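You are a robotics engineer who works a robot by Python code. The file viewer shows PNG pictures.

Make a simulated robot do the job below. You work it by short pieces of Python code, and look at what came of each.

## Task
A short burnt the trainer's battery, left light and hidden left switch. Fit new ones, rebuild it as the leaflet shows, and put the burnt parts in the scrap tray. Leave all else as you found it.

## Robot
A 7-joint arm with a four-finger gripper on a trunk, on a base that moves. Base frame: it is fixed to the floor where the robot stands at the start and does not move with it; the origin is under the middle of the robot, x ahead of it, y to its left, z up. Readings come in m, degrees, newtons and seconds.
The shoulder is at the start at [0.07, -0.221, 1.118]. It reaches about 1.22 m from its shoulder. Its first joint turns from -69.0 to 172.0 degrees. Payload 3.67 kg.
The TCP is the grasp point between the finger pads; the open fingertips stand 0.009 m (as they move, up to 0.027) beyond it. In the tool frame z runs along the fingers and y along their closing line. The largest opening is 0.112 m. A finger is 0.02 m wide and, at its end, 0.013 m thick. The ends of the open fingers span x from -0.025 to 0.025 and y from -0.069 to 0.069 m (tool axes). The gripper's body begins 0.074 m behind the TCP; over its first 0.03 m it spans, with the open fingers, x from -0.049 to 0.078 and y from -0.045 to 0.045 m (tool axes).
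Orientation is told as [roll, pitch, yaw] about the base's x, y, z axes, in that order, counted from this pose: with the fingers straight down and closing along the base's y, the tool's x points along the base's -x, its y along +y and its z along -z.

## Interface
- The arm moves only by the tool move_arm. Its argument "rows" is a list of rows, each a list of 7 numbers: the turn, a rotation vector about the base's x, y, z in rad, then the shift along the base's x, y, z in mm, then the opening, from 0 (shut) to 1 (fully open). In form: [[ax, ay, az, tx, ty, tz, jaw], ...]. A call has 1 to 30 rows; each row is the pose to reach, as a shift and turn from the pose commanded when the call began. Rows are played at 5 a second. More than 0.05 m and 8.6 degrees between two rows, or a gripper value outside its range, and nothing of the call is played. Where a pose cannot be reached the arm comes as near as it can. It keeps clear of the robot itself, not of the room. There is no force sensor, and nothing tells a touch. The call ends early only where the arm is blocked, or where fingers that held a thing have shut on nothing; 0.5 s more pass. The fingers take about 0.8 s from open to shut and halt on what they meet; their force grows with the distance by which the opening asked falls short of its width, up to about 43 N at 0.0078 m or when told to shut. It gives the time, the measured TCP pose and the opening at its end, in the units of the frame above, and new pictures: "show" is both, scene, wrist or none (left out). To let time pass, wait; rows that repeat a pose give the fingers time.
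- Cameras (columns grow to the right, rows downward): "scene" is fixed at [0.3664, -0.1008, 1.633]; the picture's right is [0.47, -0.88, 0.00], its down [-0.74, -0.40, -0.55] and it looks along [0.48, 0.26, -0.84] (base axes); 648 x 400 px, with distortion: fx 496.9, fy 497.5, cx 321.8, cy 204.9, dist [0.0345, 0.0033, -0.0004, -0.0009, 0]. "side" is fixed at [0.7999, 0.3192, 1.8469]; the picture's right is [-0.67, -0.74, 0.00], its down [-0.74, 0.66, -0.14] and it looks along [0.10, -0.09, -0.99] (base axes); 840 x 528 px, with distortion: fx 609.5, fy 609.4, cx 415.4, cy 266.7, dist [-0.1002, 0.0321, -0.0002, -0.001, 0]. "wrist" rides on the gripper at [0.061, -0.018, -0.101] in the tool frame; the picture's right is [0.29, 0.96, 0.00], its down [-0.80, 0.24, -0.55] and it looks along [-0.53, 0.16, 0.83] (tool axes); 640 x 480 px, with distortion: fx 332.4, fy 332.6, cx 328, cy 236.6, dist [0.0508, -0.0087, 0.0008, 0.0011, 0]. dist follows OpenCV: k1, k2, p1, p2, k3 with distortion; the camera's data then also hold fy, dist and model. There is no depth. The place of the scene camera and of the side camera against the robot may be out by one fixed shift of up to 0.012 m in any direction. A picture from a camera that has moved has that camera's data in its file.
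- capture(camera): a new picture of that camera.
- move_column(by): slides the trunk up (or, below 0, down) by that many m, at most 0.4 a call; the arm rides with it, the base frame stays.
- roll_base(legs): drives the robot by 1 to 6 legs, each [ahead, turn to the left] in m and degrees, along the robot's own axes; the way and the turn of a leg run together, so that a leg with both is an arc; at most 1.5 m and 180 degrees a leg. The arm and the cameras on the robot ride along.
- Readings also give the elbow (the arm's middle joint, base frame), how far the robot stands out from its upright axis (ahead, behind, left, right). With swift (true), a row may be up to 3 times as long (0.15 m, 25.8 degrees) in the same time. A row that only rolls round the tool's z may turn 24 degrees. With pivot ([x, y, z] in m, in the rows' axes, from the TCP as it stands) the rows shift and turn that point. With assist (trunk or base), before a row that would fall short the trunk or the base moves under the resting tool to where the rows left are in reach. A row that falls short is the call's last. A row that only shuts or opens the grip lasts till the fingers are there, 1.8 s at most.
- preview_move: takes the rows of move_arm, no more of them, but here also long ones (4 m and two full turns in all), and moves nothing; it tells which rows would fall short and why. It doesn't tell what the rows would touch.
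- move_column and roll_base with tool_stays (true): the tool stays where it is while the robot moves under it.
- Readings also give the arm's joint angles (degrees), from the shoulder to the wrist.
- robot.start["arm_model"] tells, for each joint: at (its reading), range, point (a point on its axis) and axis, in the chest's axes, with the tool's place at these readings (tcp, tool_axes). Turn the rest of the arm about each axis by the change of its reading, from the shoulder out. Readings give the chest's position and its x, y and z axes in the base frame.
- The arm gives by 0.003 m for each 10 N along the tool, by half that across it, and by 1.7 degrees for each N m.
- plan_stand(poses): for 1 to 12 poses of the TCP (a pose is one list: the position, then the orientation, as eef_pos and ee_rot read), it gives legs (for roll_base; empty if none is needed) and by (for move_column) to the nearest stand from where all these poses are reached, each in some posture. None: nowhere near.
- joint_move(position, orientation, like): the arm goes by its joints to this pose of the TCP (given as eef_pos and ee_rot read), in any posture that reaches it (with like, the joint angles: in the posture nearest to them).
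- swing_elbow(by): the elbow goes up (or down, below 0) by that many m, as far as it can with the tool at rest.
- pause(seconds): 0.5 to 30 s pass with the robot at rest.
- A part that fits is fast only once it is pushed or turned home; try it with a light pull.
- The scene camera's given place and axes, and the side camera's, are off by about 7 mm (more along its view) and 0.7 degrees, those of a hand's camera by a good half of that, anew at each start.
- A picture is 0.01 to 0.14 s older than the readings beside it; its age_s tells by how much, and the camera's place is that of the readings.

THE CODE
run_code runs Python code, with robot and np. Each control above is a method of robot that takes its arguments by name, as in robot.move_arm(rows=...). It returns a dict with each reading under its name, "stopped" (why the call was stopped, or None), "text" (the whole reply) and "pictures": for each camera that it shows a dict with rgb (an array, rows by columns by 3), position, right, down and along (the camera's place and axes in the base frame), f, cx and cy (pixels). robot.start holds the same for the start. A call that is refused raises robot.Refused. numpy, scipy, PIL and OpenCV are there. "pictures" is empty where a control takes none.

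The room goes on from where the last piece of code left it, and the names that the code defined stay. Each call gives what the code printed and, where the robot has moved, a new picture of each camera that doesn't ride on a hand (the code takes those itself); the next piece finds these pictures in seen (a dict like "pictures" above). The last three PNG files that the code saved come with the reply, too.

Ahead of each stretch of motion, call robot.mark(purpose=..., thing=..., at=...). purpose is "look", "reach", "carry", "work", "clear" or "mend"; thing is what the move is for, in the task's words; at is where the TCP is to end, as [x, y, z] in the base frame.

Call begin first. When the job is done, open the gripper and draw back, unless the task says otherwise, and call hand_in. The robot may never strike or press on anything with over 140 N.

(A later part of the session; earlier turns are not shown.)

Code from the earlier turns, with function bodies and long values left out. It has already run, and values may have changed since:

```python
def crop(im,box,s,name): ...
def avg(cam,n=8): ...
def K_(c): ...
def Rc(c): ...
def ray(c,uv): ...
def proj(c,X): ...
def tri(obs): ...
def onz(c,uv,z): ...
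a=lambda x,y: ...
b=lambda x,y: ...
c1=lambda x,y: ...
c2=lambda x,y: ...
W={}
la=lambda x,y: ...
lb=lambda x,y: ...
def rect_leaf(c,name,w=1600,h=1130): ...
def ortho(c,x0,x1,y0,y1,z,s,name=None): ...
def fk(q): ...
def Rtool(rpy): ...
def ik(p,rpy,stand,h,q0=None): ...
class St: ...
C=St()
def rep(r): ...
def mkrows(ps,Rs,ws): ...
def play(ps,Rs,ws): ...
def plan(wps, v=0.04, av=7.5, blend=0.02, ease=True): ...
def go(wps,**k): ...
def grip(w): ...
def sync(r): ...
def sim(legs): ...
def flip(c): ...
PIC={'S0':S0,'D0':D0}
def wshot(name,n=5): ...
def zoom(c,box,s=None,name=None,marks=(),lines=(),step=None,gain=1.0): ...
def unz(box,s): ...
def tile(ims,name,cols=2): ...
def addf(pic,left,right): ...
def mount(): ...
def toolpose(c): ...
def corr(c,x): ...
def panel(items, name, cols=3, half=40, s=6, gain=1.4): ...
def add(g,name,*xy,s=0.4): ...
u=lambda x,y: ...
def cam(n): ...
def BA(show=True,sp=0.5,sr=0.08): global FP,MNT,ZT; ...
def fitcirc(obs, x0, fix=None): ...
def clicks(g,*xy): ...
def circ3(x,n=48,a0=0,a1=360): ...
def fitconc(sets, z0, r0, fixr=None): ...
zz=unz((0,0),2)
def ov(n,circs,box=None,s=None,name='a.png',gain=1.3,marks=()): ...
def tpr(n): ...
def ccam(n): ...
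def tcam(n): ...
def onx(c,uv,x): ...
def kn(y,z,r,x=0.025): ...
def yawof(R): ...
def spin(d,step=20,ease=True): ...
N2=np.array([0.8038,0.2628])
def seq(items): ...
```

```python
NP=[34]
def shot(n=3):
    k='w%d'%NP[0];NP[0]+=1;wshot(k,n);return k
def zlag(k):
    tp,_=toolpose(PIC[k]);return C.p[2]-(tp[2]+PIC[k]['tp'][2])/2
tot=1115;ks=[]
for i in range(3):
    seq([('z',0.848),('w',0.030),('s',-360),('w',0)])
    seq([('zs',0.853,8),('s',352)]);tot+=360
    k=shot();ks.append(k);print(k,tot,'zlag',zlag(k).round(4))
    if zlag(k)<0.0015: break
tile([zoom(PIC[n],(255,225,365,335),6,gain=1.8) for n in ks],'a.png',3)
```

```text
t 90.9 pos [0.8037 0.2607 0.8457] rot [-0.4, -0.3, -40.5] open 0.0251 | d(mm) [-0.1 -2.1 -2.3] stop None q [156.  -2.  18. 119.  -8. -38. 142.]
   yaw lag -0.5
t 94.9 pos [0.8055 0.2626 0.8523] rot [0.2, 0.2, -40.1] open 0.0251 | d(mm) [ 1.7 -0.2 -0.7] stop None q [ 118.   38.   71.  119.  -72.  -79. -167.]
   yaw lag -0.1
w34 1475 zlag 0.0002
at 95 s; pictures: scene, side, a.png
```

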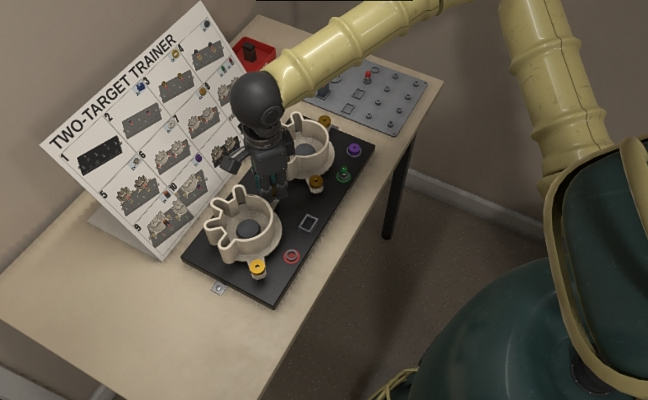

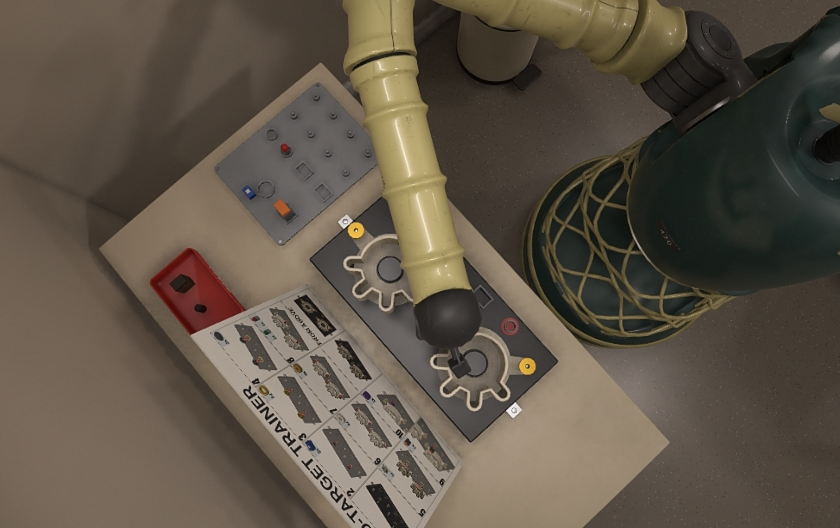

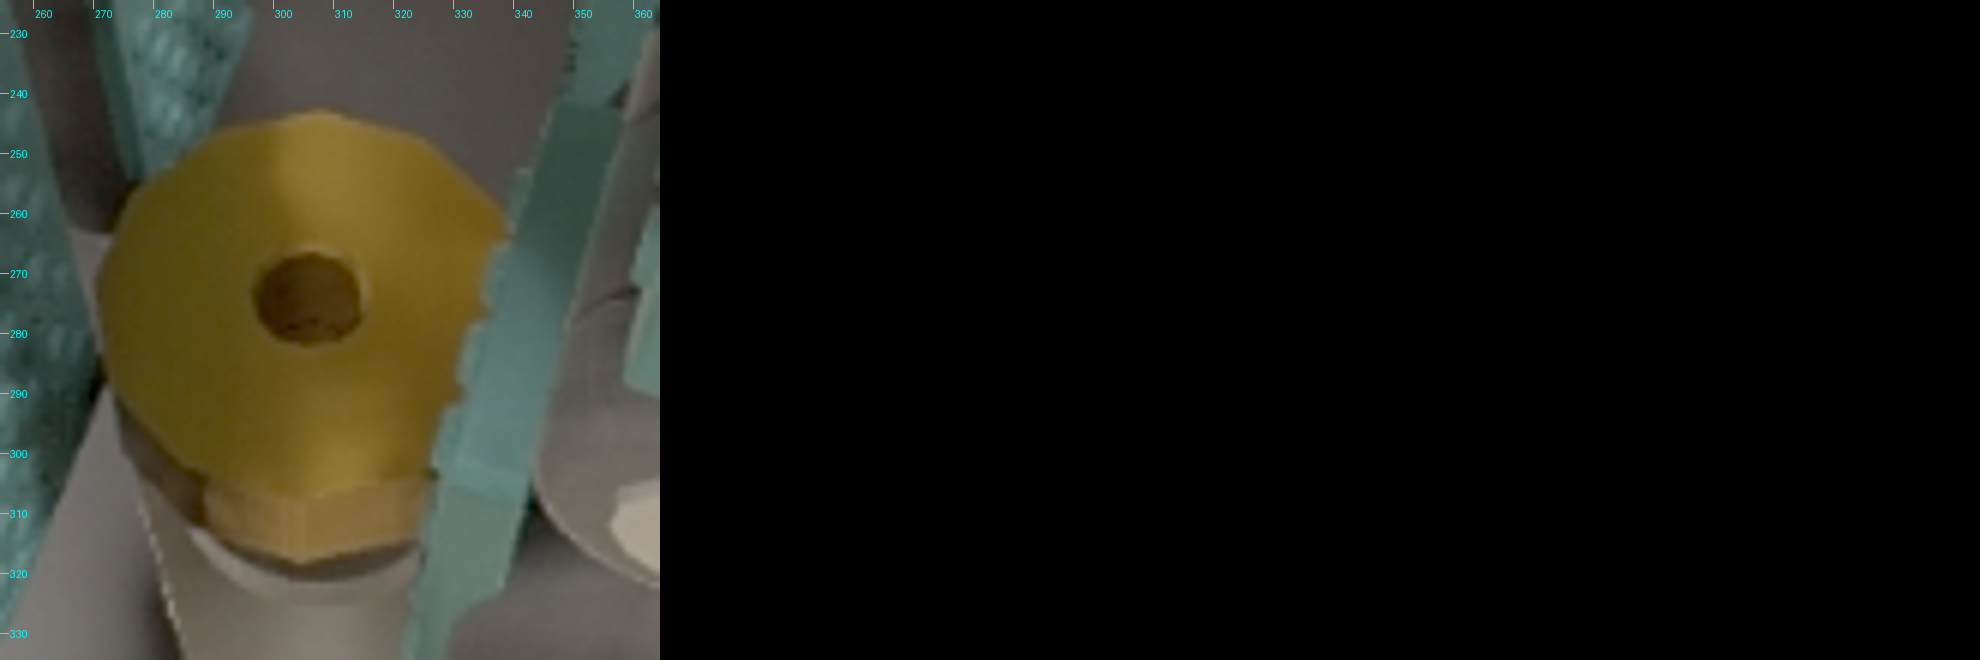

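```python
def play(ps,Rs,ws,swift=False):
    rows=mkrows(ps,Rs,ws)
    r=robot.move_arm(rows=rows,swift=True) if swift else robot.move_arm(rows=rows)
    C.p=np.array(ps[-1]);C.R=Rs[-1];C.w=ws[-1];rep(r)
    if r['stopped']: print(r['text'])
    return r
def go(wps,swift=False,check=True,**k):
    ps,Rs,ws=plan(wps,**k)
    assert len(ps)<=30,len(ps)
    if check:
        t=robot.preview_move(rows=mkrows(ps,Rs,ws))['text']
        assert 'every row is in reach' in t,t
    return play(ps,Rs,ws,swift)
PK={'nutA':[0.50,0.145],'washA':[0.50,0.215],'nutB':[0.57,0.145],'washB':[0.57,0.215]}
robot.mark(purpose='carry',thing='inner nut of the left guard',at=[*PK['nutA'],0.788])
go([([*N2,0.865],None,None,0.015),([*N2,0.90],[0,0,300],None),([0.66,0.20,0.905],[0,0,250],None),([0.56,0.165,0.875],[0,0,215],None),([*PK['nutA'],0.815],[0,0,180],None)],av=12,swift=True)
k=shot();tpr(k);zoom(PIC[k],(0,0,640,480),2,'a.png',marks=[proj(cam(k),[*W['cFL'][:2],z]) for z in (0.787,0.7665)]+[proj(cam(k),W['screwL'])])
print(W['screwL'],W['p3'])
```

```text
t 98.2 pos [0.4993 0.1448 0.8141] rot [0.0, 0.0, -179.9] open 0.0251 | d(mm) [-0.7 -0.2 -0.9] stop None q [139.  -4.  61. 120. -49. -47. -10.]
w35 camtool [0.5013 0.1467 0.816 ] read [0.4993 0.1448 0.8141] cmd [0.5   0.145 0.815] [   0.08   -0.04 -179.91]
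[0.6033 0.2641 0.7714] [1.107  0.1282 0.7725]
at 98 s; pictures: scene, side, a.png
```

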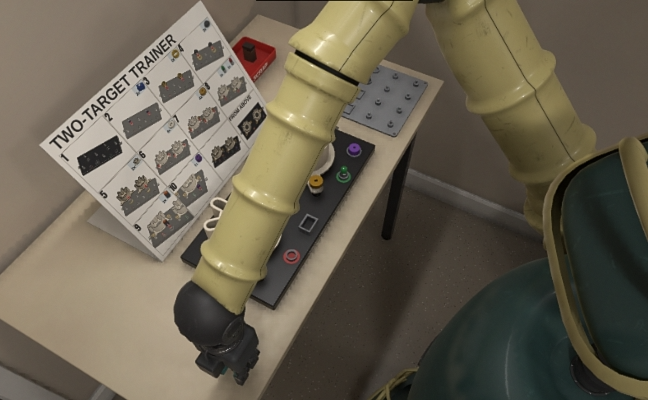

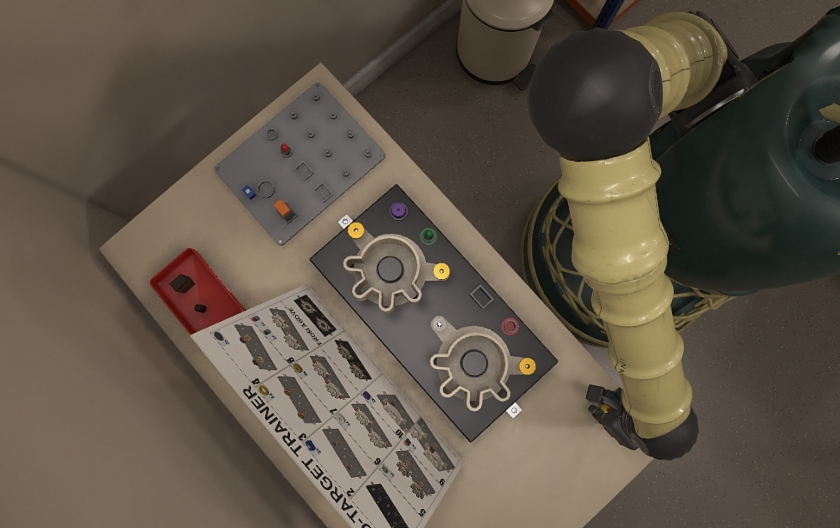

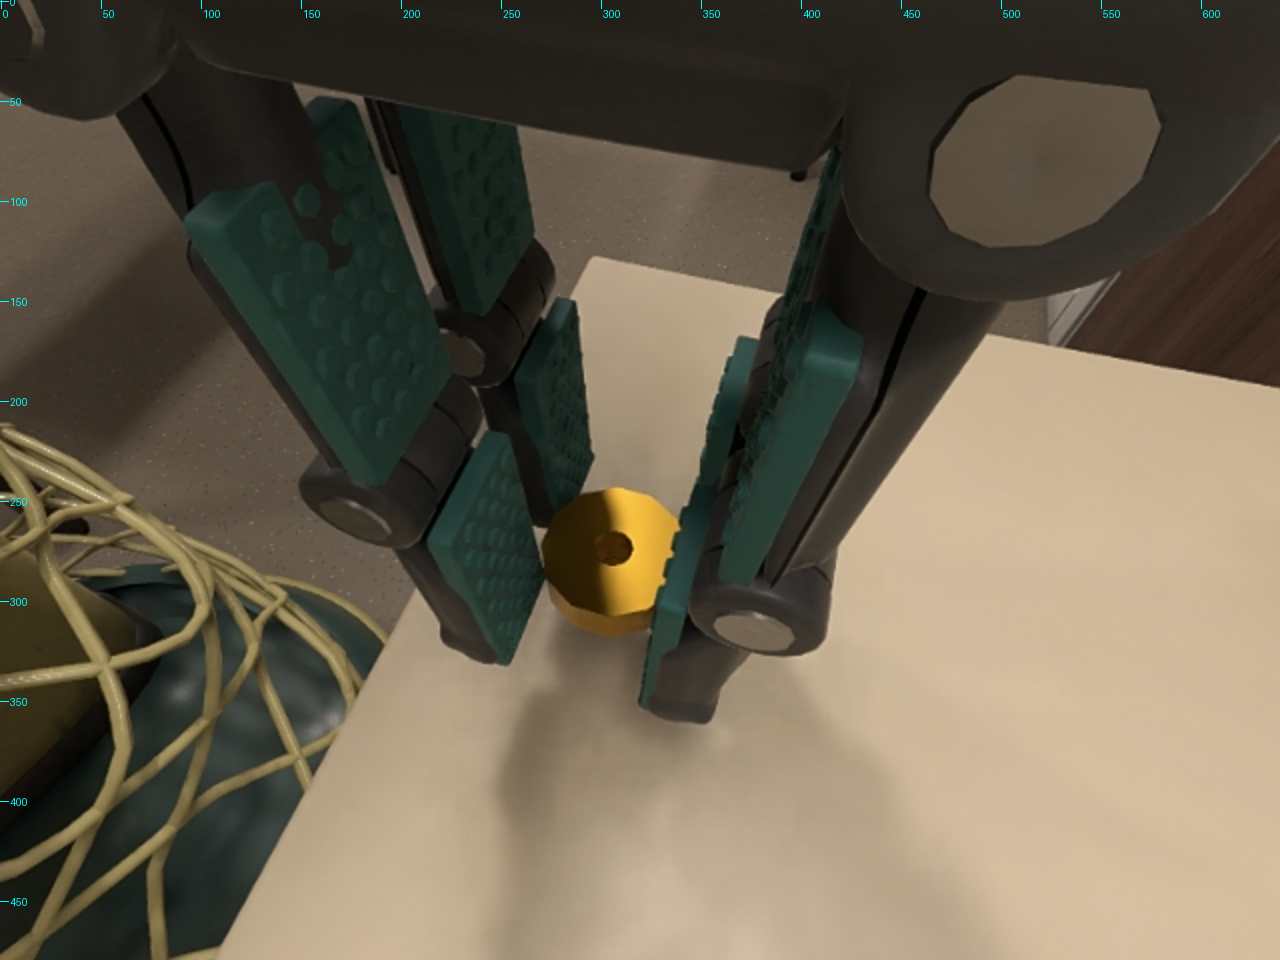

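```python
print(tri([(cam('w35'),zz(593,254)),(cam('D0'),(669,442))]))
go([([*PK['nutA'],0.795],None,None,0.012),([*PK['nutA'],0.787],None,None,0.005)])
k1=shot();tpr(k1)
robot.mark(purpose='clear',thing='inner nut of the left guard',at=[*PK['nutA'],0.83])
if zlag(k1)<-0.0015: play([C.p+[0,0,-zlag(k1)-0.0005]],[C.R],[0])
grip(0.036)
k2=shot();tpr(k2)
robot.mark(purpose='reach',thing='inner washer of the left guard',at=[*N2,0.837])
go([([*PK['nutA'],0.815],None,None,0.025),([0.55,0.16,0.875],None,None),([0.64,0.19,0.905],None,None),([0.785,0.255,0.905],None,None),([*N2,0.89],None,None,0.025),([*N2,0.862],[0,0,170],0.036,0.02)])
k3=shot();tpr(k3)
tile([zoom(PIC[n],(255,225,365,335),6,gain=1.4) for n in (k1,k2)],'a.png',2)
ov(k3,[[*W['nutL2'][:2],0.8225,0.011],[*W['nutL2'][:2],0.827,0.0025]],name='b.png',box=(240,235,380,375),s=8)
```

```text
(array([0.3672, 0.0957, 0.7628]), [0.5, 0.5])
t 99.3 pos [0.5006 0.1456 0.7928] rot [0.2, -0.1, 179.9] open 0.0251 | d(mm) [0.6 0.6 5.8] stop None q [138.  -5.  60. 120. -50. -44.  -9.]
w36 camtool [0.5004 0.1472 0.7919] read [0.5006 0.1456 0.7928] cmd [0.5   0.145 0.787] [  0.05  -0.13 179.84]
t 99.7 pos [0.5006 0.1456 0.7928] rot [0.1, -0.1, 179.8] open 0.0251 | d(mm) [0.6 0.6 1. ] stop None q [139.  -5.  60. 120. -50. -44.  -9.]
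t 100.3 pos [0.4998 0.1439 0.7906] rot [0.1, -0.1, 179.8] open 0.0361 | d(mm) [-0.2 -1.1 -1.2] stop None q [139.  -5.  59. 120. -50. -44.  -9.]
w37 camtool [0.5006 0.1475 0.7923] read [0.4998 0.1439 0.7906] cmd [0.5    0.145  0.7918] [  0.09  -0.15 179.73]
t 103.4 pos [0.8044 0.2623 0.8627] rot [0.0, 0.1, 169.6] open 0.0361 | d(mm) [ 0.6 -0.5  0.7] stop None q [139.  26.  46. 118. -55. -59. -28.]
w38 camtool [0.8044 0.2638 0.8627] read [0.8044 0.2623 0.8627] cmd [0.8038 0.2628 0.862 ] [  0.15  -0.02 169.79]
at 103 s; pictures: scene, side, a.png, b.png
```

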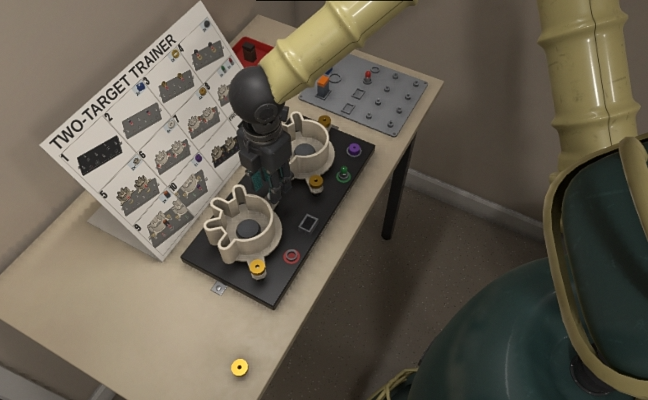

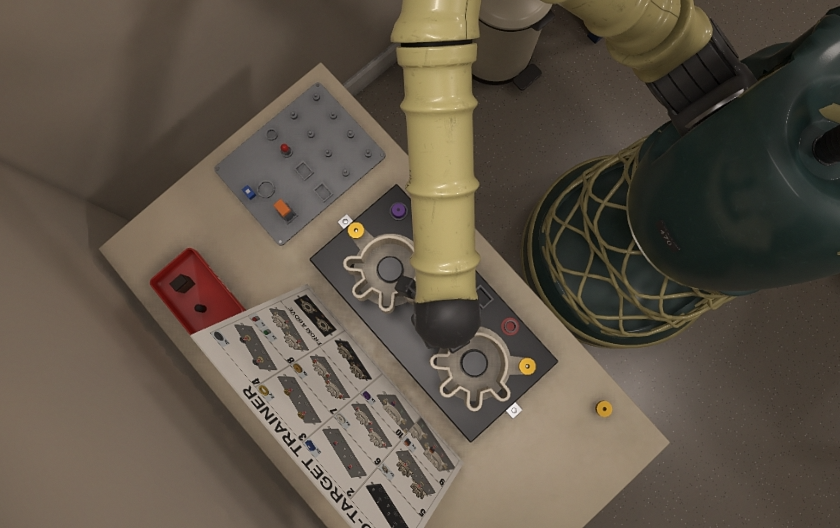

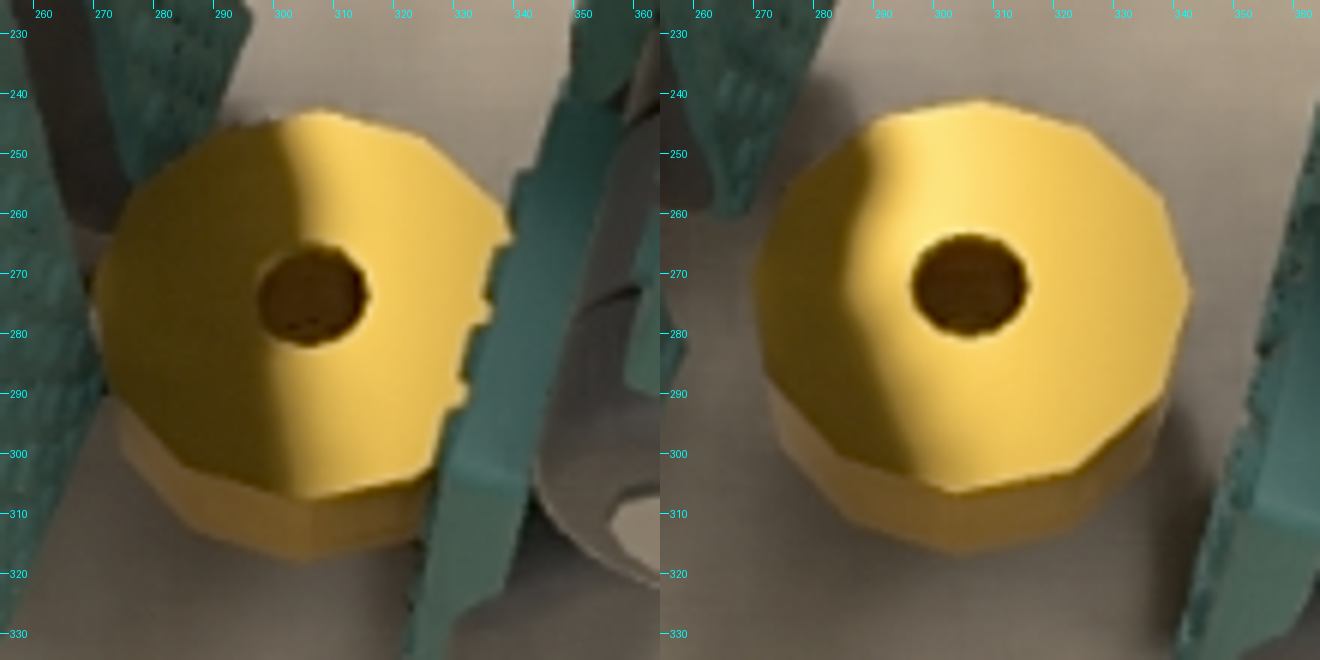

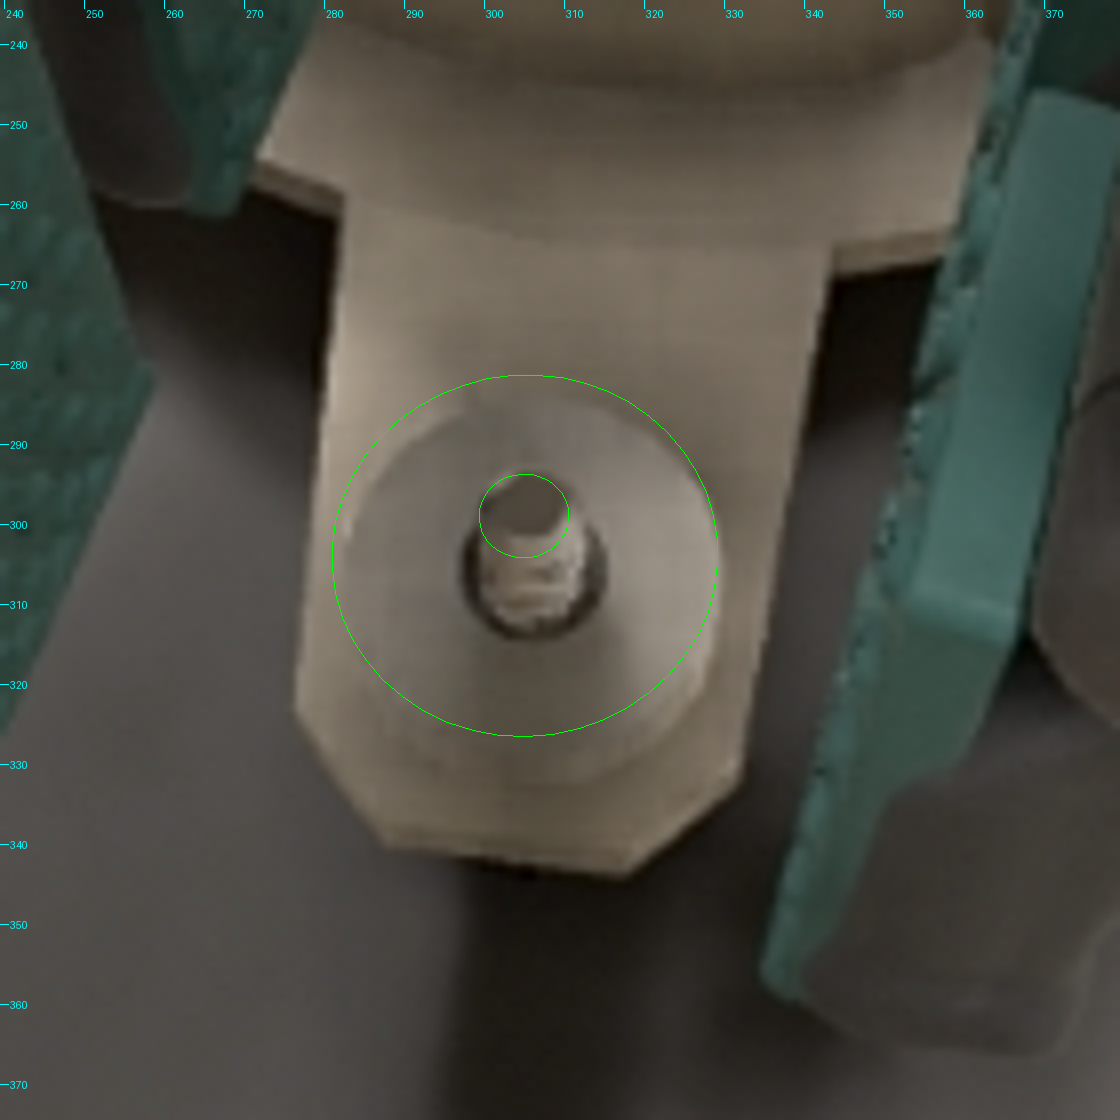

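```python
z8=unz((240,235),8)
print('washer hole',onz(ccam('w38'),z8(534,572),0.8195),'stud',onz(ccam('w38'),z8(527,506),0.828))
go([([*N2,0.845],None,0.026,0.012),([*N2,0.834],None,0.026,0.006)])
k1=shot();tpr(k1);print(zlag(k1))
if zlag(k1)<-0.0015: play([C.p+[0,0,-zlag(k1)+0.0005]],[C.R],[C.w])
grip(0)
k2=shot();tpr(k2)
tile([zoom(PIC[n],(240,215,380,355),6,gain=1.6) for n in (k1,k2)],'a.png',2)
```

```text
washer hole [0.8036 0.2625 0.8195] stud [0.8034 0.2622 0.828 ]
t 104.6 pos [0.8041 0.2618 0.8351] rot [0.1, 0.1, 169.6] open 0.0274 | d(mm) [ 0.3 -1.   1.1] stop None q [138.  26.  44. 119. -57. -57. -27.]
w39 camtool [0.8049 0.2653 0.8344] read [0.8041 0.2618 0.8351] cmd [0.8038 0.2628 0.834 ] [ -0.02   0.01 169.86]
-0.0007624664465771813
t 105.2 pos [0.8044 0.2619 0.835 ] rot [0.1, 0.1, 169.6] open 0.0191 | d(mm) [ 0.6 -0.9  1. ] stop None q [138.  26.  44. 119. -57. -57. -27.]
w40 camtool [0.8053 0.2654 0.8344] read [0.8044 0.2619 0.835 ] cmd [0.8038 0.2628 0.834 ] [ -0.01  -0.02 169.86]
at 105 s; pictures: scene, side, a.png
```

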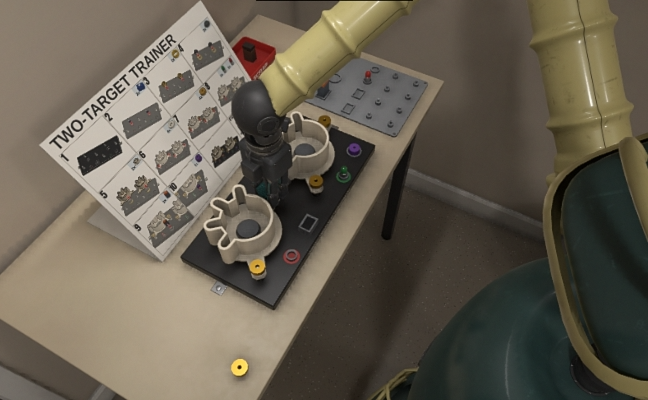

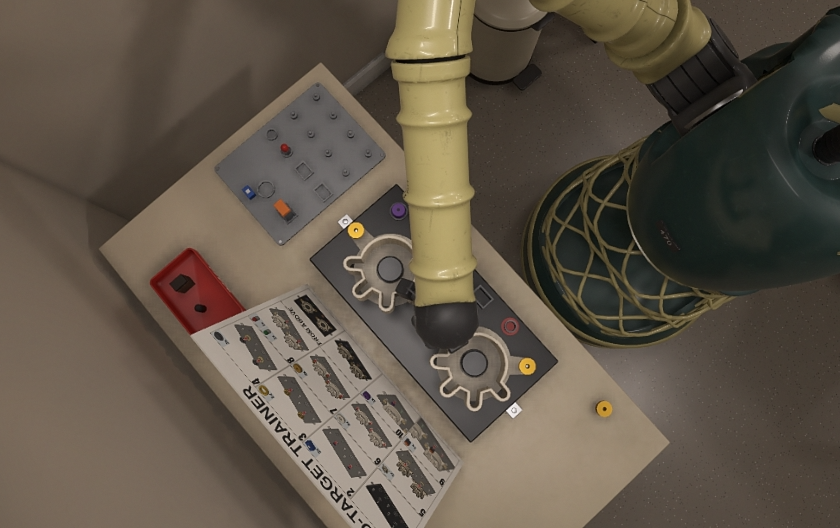

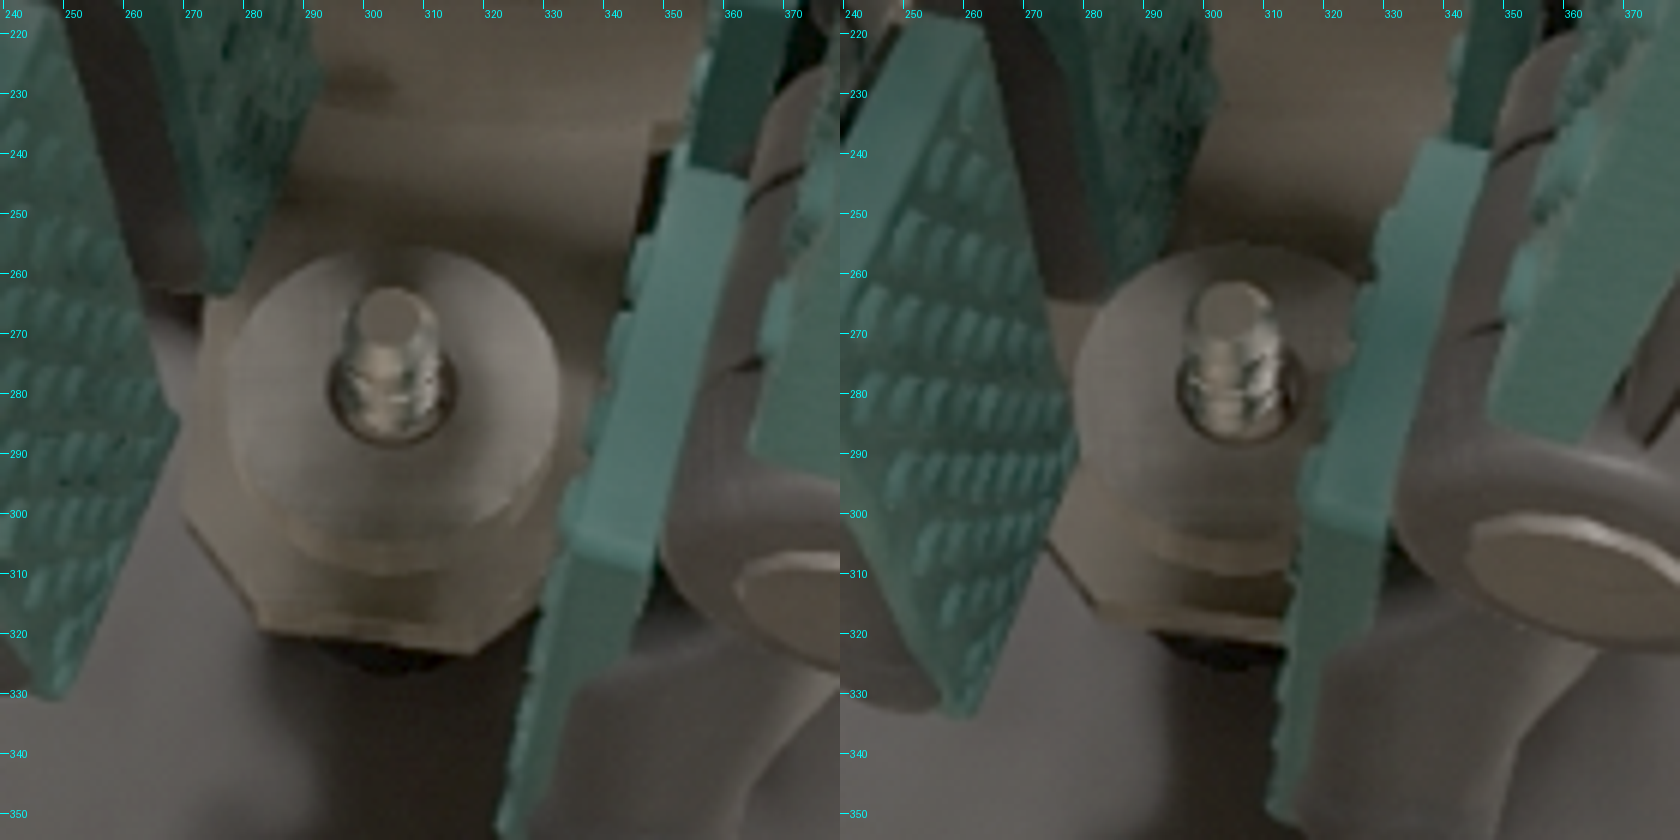

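```python
robot.mark(purpose='carry',thing='inner washer of the left guard',at=[*PK['washA'],0.786])
go([([*N2,0.855],None,None,0.01),([*N2,0.895],None,None,0.03),([0.78,0.258,0.905],[0,0,165],None),([0.62,0.23,0.90],[0,0,135],None),([0.54,0.218,0.86],[0,0,118],None),([*PK['washA'],0.81],[0,0,105],None),([*PK['washA'],0.795],None,None,0.012),([*PK['washA'],0.7855],None,None,0.006)])
k1=shot();tpr(k1);print(zlag(k1))
assert C.last['opening']>0.017 and zlag(k1)>-0.004
robot.mark(purpose='clear',thing='inner washer of the left guard',at=[*PK['washA'],0.83])
grip(0.031)
k2=shot();tpr(k2)
N1=W['nutL1'][:2].copy()
robot.mark(purpose='reach',thing='outer nut of the left guard',at=[*N1,0.846])
go([([*PK['washA'],0.81],None,None,0.02),([0.55,0.21,0.875],[0,0,70],0.034),([0.635,0.203,0.90],[0,0,0],0.036),([*N1,0.89],[0,0,-35],0.036),([*N1,0.865],[0,0,-45],0.036,0.02)],av=14,swift=True)
k3=shot();tpr(k3)
tile([zoom(PIC[n],(240,215,380,355),6,gain=1.2) for n in (k1,k2)],'a.png',2)
ov(k3,[[*W['nutL1'],0.0142],[*W['nutL1'],0.0035]],name='b.png',box=(240,235,380,375),s=8);print(C.last['text'])
```

```text
t 108.9 pos [0.4983 0.2154 0.7867] rot [0.1, 0.1, 105.0] open 0.0191 | d(mm) [-1.7  0.4  1.2] stop None q [146. -14.  48. 112. -28. -38.  42.]
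w41 camtool [0.4993 0.2154 0.7874] read [0.4983 0.2154 0.7867] cmd [0.5    0.215  0.7855] [  0.07   0.1  105.05]
-0.0015278317494010762
t 109.5 pos [0.4981 0.2153 0.7869] rot [0.1, 0.0, 105.1] open 0.0313 | d(mm) [-1.9  0.3  1.4] stop None q [146. -14.  48. 112. -28. -38.  42.]
w42 camtool [0.499  0.2153 0.7875] read [0.4981 0.2153 0.7869] cmd [0.5    0.215  0.7855] [  0.04   0.06 105.08]
t 112.8 pos [0.6527 0.2011 0.8647] rot [-0.2, 0.1, -45.2] open 0.0339 | d(mm) [-0.1 -0.4 -0.3] stop None q [164. -13.  30. 122.   5. -38. 151.]
w43 camtool [0.6521 0.2025 0.8655] read [0.6527 0.2011 0.8647] cmd [0.6528 0.2015 0.865 ] [ -0.29  -0.11 -45.07]
clock: 112.8
eef_pos: [0.6527, 0.2011, 0.8647]
ee_rot: [-0.2, 0.1, -45.2]
opening: 0.0339
joint angles: [164.4, -12.9, 30.3, 122.3, 5.0, -38.0, 150.9]
elbow: [0.7424, -0.1063, 1.4444]
joints allow a turn about the tool's z of: [10.0, -360.0]
trunk travel left (down, up): [-0.415, 0.425]
robot x, y, heading: [0.6096, -0.3161, 77.4]
stands out: [0.587, 0.28, 0.3, 0.302]
chest position: [0.6072, -0.3186, 0.9677]
chest axes: [[0.2222, 0.975, -0.0002], [-0.975, 0.2222, 0.0001], [0.0002, 0.0001, 1.0]]
at 113 s; pictures: scene, side, a.png, b.png
```

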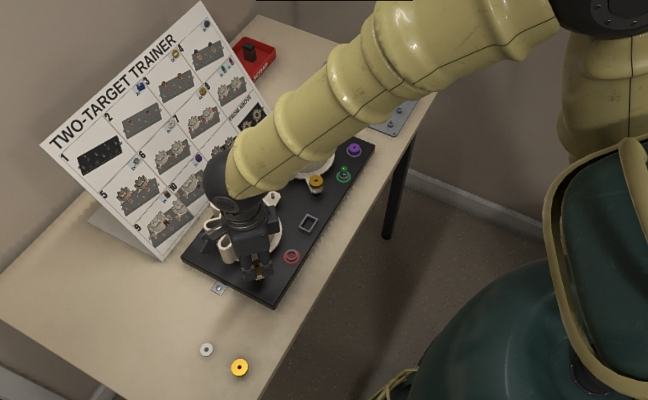

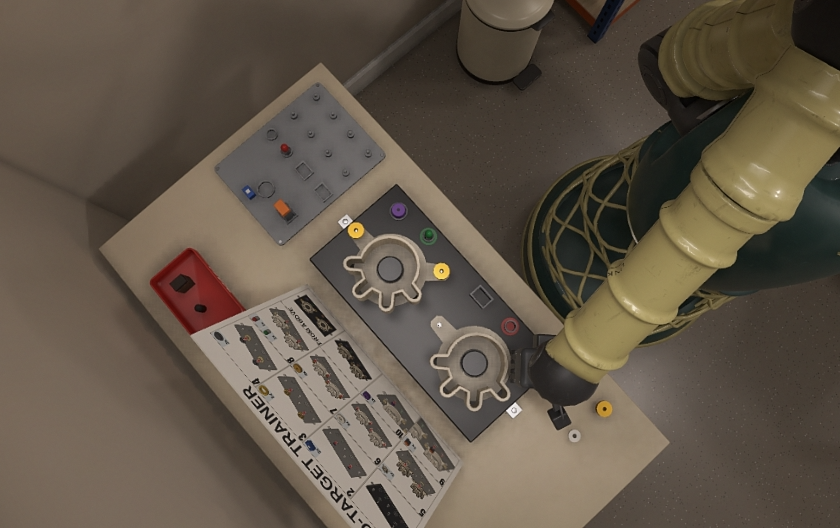

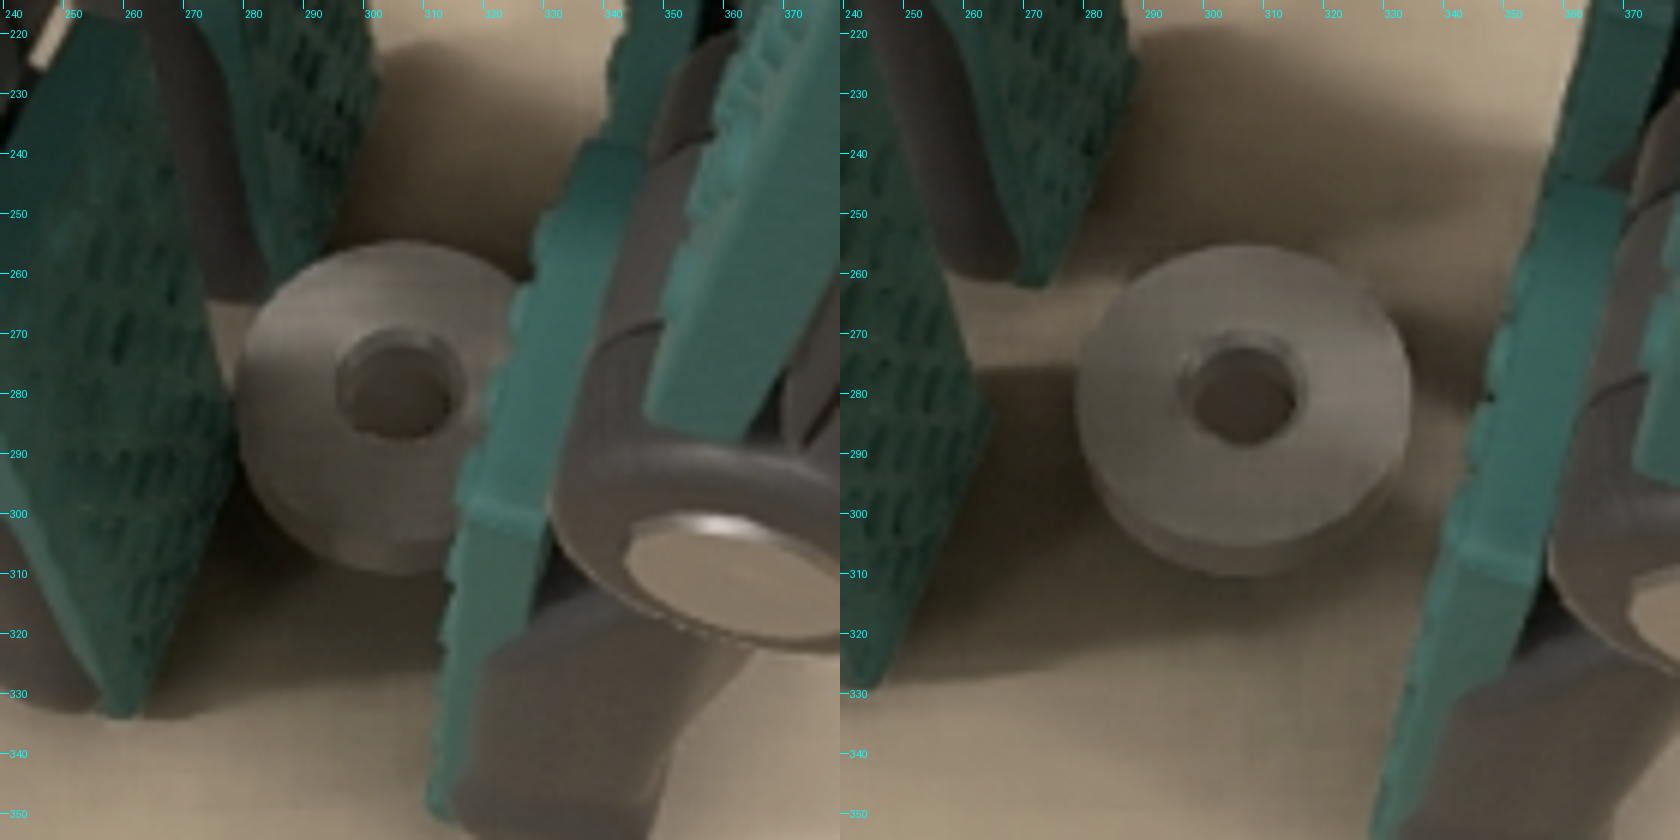

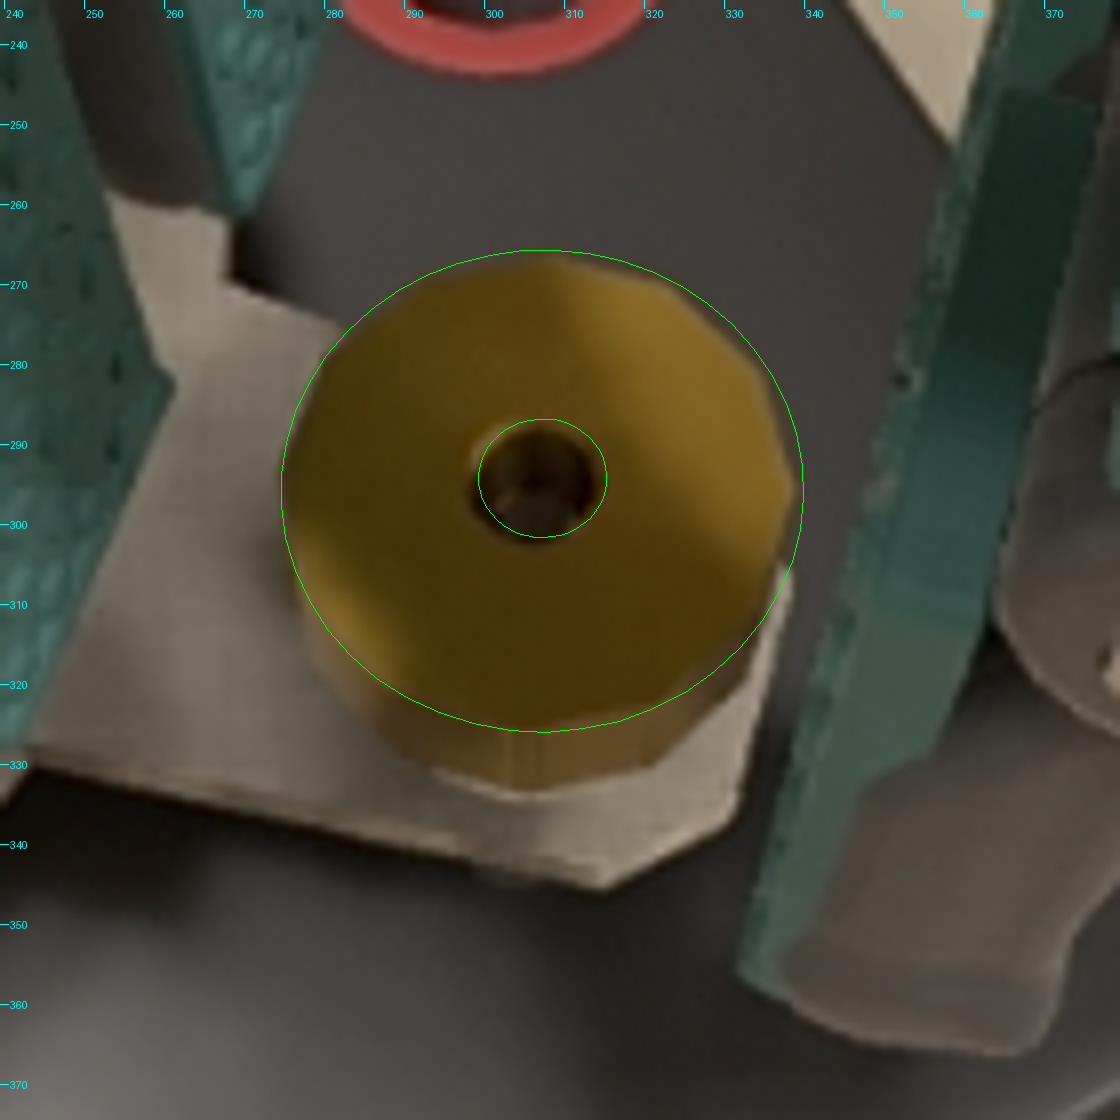

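```python
X=onz(ccam('w43'),z8(534,484),0.834);print(X)
N1=(X[:2]+W['nutL1'][:2])/2;print(N1)
go([([*N1,0.846],None,0.034,0.012)])
robot.mark(purpose='work',thing='outer nut of the left guard',at=[*N1,0.852])
print(robot.preview_move(rows=[[0,0,float(np.radians(a_)),0,0,0,0] for a_ in range(20,381,20)])['text'])
seq([('w',0),('zs',0.8475,8),('s',352,20)])
k=shot();tpr(k);print(zlag(k))
tile([zoom(PIC[k],(255,225,365,335),6,gain=1.8)],'a.png',1);print(C.last['text'])
```

```text
[0.6532 0.2013 0.834 ]
[0.653  0.2014]
t 113.7 pos [0.653  0.2002 0.846 ] rot [-0.3, 0.1, -45.0] open 0.0339 | d(mm) [ 0.  -1.2  0. ] stop None q [163. -14.  30. 123.   5. -36. 150.]
every row is in reach
t 118.6 pos [0.6535 0.202  0.8462] rot [0.0, 0.1, -45.1] open 0.0251 | d(mm) [ 0.5  0.6 -1.3] stop None q [ 114.   24.   79.  123.  -72.  -78. -143.]
   yaw lag -0.1
w44 camtool [0.6527 0.2024 0.8477] read [0.6535 0.202  0.8462] cmd [0.653  0.2014 0.8475] [ -0.     0.09 -45.05]
0.0005285767428516719
clock: 118.6
eef_pos: [0.6535, 0.202, 0.8462]
ee_rot: [0.0, 0.1, -45.1]
opening: 0.0251
joint angles: [113.5, 24.2, 79.3, 122.9, -72.2, -78.1, -143.0]
elbow: [1.1156, 0.1019, 1.1552]
joints allow a turn about the tool's z of: [360.0, -30.0]
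trunk travel left (down, up): [-0.415, 0.425]
robot x, y, heading: [0.6096, -0.3161, 77.4]
stands out: [0.611, 0.28, 0.3, 0.48]
chest position: [0.6074, -0.3189, 0.9681]
chest axes: [[0.2223, 0.975, 0.0001], [-0.975, 0.2223, 0.0005], [0.0004, -0.0002, 1.0]]
at 119 s; pictures: scene, side, a.png
```

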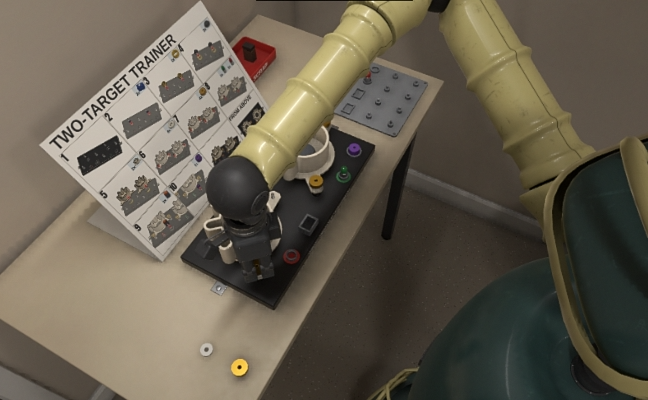

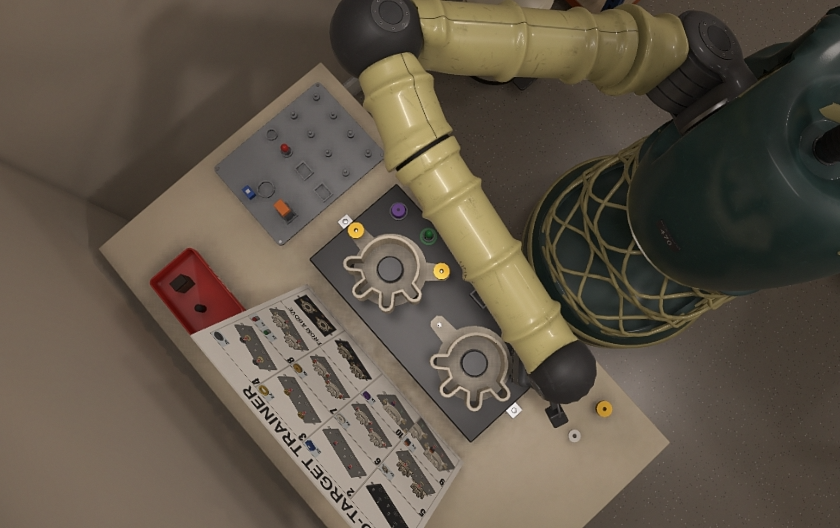

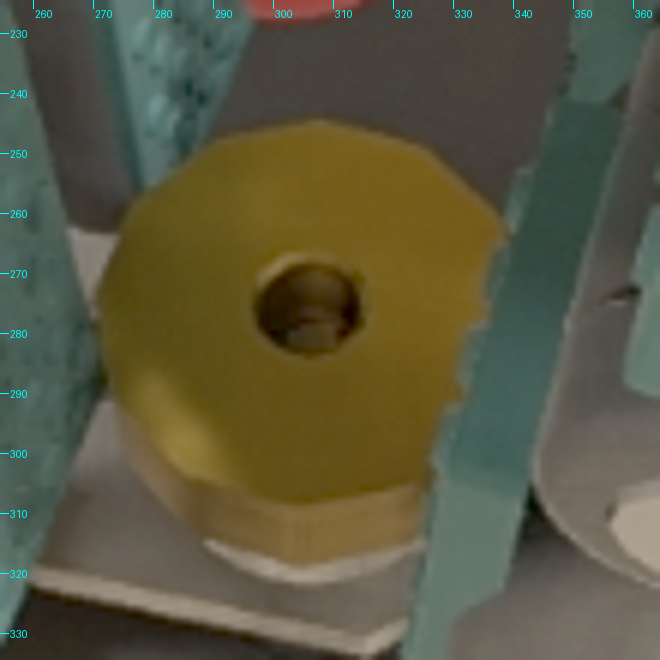

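```python
tot=360;ks=[]
for i in range(2):
    seq([('w',0.030),('zs',0.8465+i*0.0005,-8),('s',-352)])
    seq([('w',0),('zs',C.p[2]+(0.0015 if i==0 else 0.004),8),('s',352)]);tot+=360
    k=shot();ks.append(k);print(k,tot,'zlag',zlag(k).round(4))
if zlag(k)>0.0015:
    seq([('z',0.8478),('w',0.030),('s',-360)])
    seq([('w',0),('zs',0.8525,8),('s',187)]);tot+=195
    k=shot();ks.append(k);print(k,tot,'zlag',zlag(k).round(4))
    if zlag(k)>0.0018:
        seq([('s',180)]);tot+=180
        k=shot();ks.append(k);print(k,tot,'zlag',zlag(k).round(4))
tile([zoom(PIC[n],(255,225,365,335),5,gain=1.8) for n in ks],'a.png',4)
```

```text
t 123.3 pos [0.6533 0.2021 0.8465] rot [-0.2, 0.2, -45.4] open 0.03 | d(mm) [0.3 0.7 0. ] stop None q [162. -13.  31. 123.   3. -36. 153.]
   yaw lag -0.4
t 127.8 pos [0.653  0.2009 0.8478] rot [0.1, -0.1, -44.7] open 0.0254 | d(mm) [ 0.  -0.5 -0.2] stop None q [ 114.   24.   79.  123.  -72.  -78. -143.]
   yaw lag 0.3
w45 720 zlag 0.0005
t 132.5 pos [0.6536 0.2019 0.8474] rot [-0.1, 0.2, -45.3] open 0.0301 | d(mm) [0.6 0.5 0.4] stop None q [162. -12.  31. 123.   0. -36. 156.]
   yaw lag -0.3
t 137.1 pos [0.6532 0.1996 0.8487] rot [0.0, 0.0, -44.6] open 0.0252 | d(mm) [ 0.2 -1.8 -2.3] stop None q [ 112.   24.   81.  123.  -72.  -80. -143.]
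   yaw lag 0.4
w46 1080 zlag 0.0025
t 141.5 pos [0.6545 0.2011 0.8479] rot [-0.1, 0.3, -45.3] open 0.0302 | d(mm) [ 1.5 -0.3  0.1] stop None q [161. -10.  32. 123.  -2. -36. 158.]
   yaw lag -0.3
t 144.4 pos [0.6527 0.2002 0.8488] rot [-0.1, 0.0, 150.2] open 0.0254 | d(mm) [-0.3 -1.2 -3.7] stop None q [131.  18.  62. 123. -61. -61.  14.]
   yaw lag 0.2
w47 1275 zlag 0.0034
t 146.5 pos [0.6533 0.2027 0.8544] rot [0.0, 0.0, -30.1] open 0.0254 | d(mm) [0.3 1.3 1.9] stop None q [ 110.   25.   83.  122.  -74.  -82. -157.]
   yaw lag -0.1
w48 1455 zlag -0.0019
at 147 s; pictures: scene, side
```

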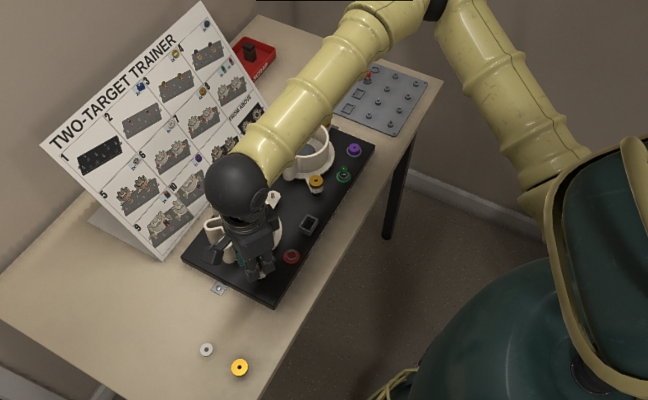

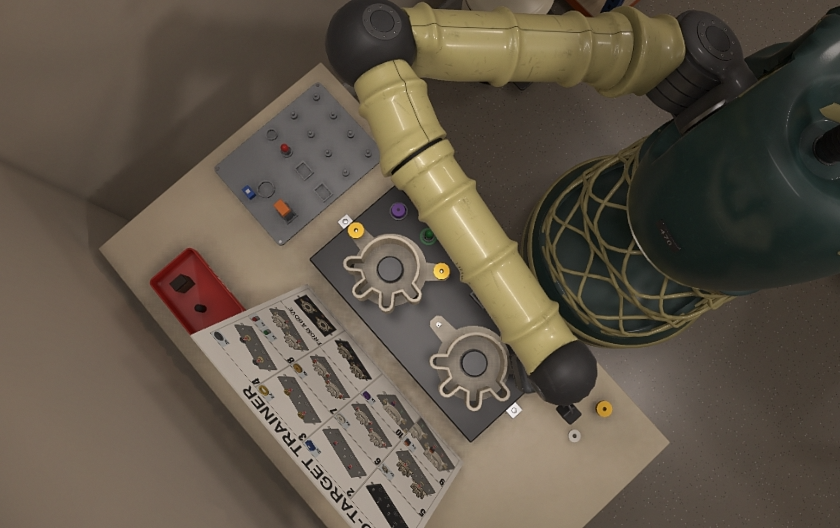

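```python
tile([zoom(PIC[n],(255,225,365,335),4,gain=1.8) for n in ks],'c.png',4)
PK['nutB']=[0.563,0.145];PK['washB']=[0.563,0.212]
robot.mark(purpose='carry',thing='outer nut of the left guard',at=[*PK['nutB'],0.792])
go([([*N1,0.868],None,None,0.015),([0.62,0.175,0.875],[0,0,305],None),([0.575,0.15,0.85],[0,0,265],None),([*PK['nutB'],0.815],[0,0,240],None),([*PK['nutB'],0.80],None,None,0.012),([*PK['nutB'],0.791],None,None,0.006)],av=13,swift=True)
k1=shot();tpr(k1);print(zlag(k1))
assert C.last['opening']>0.023 and zlag(k1)>-0.004
robot.mark(purpose='clear',thing='outer nut of the left guard',at=[*PK['nutB'],0.83])
grip(0.036)
k2=shot();tpr(k2)
robot.mark(purpose='reach',thing='outer washer of the left guard',at=[*N1,0.8345])
go([([*PK['nutB'],0.815],None,None,0.025),([0.60,0.165,0.862],[0,0,232],None),([0.645,0.195,0.868],[0,0,225],None),([*N1,0.86],[0,0,225],0.03,0.02)])
k3=shot();tpr(k3)
tile([zoom(PIC[n],(255,225,365,335),6,gain=1.4) for n in (k1,k2)],'a.png',2)
ov(k3,[[*N1,0.8195,0.011],[*N1,0.828,0.002]],name='b.png',box=(240,235,380,375),s=8)
```

```text
t 149.2 pos [0.5628 0.1446 0.7928] rot [0.0, -0.2, -120.1] open 0.0254 | d(mm) [-0.2 -0.4  1.8] stop None q [119.  11.  72. 125. -72. -64. -57.]
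w49 camtool [0.5625 0.1474 0.7914] read [0.5628 0.1446 0.7928] cmd [0.563 0.145 0.791] [   0.02   -0.02 -120.15]
-0.0010832936291531592
t 149.8 pos [0.5614 0.1444 0.7923] rot [0.0, -0.2, -120.1] open 0.036 | d(mm) [-1.6 -0.6  1.3] stop None q [119.  11.  72. 125. -72. -64. -57.]
w50 camtool [0.5623 0.1476 0.7921] read [0.5614 0.1444 0.7923] cmd [0.563 0.145 0.791] [   0.11   -0.18 -120.08]
t 151.4 pos [0.653  0.2019 0.8609] rot [-0.2, -0.1, -135.3] open 0.0299 | d(mm) [0.  0.5 0.9] stop None q [123.  22.  71. 122. -66. -70. -57.]
w51 camtool [0.6528 0.2035 0.8611] read [0.653  0.2019 0.8609] cmd [0.653  0.2014 0.86  ] [  -0.16   -0.07 -135.19]
at 151 s; pictures: scene, side, c.png, a.png, b.png
```

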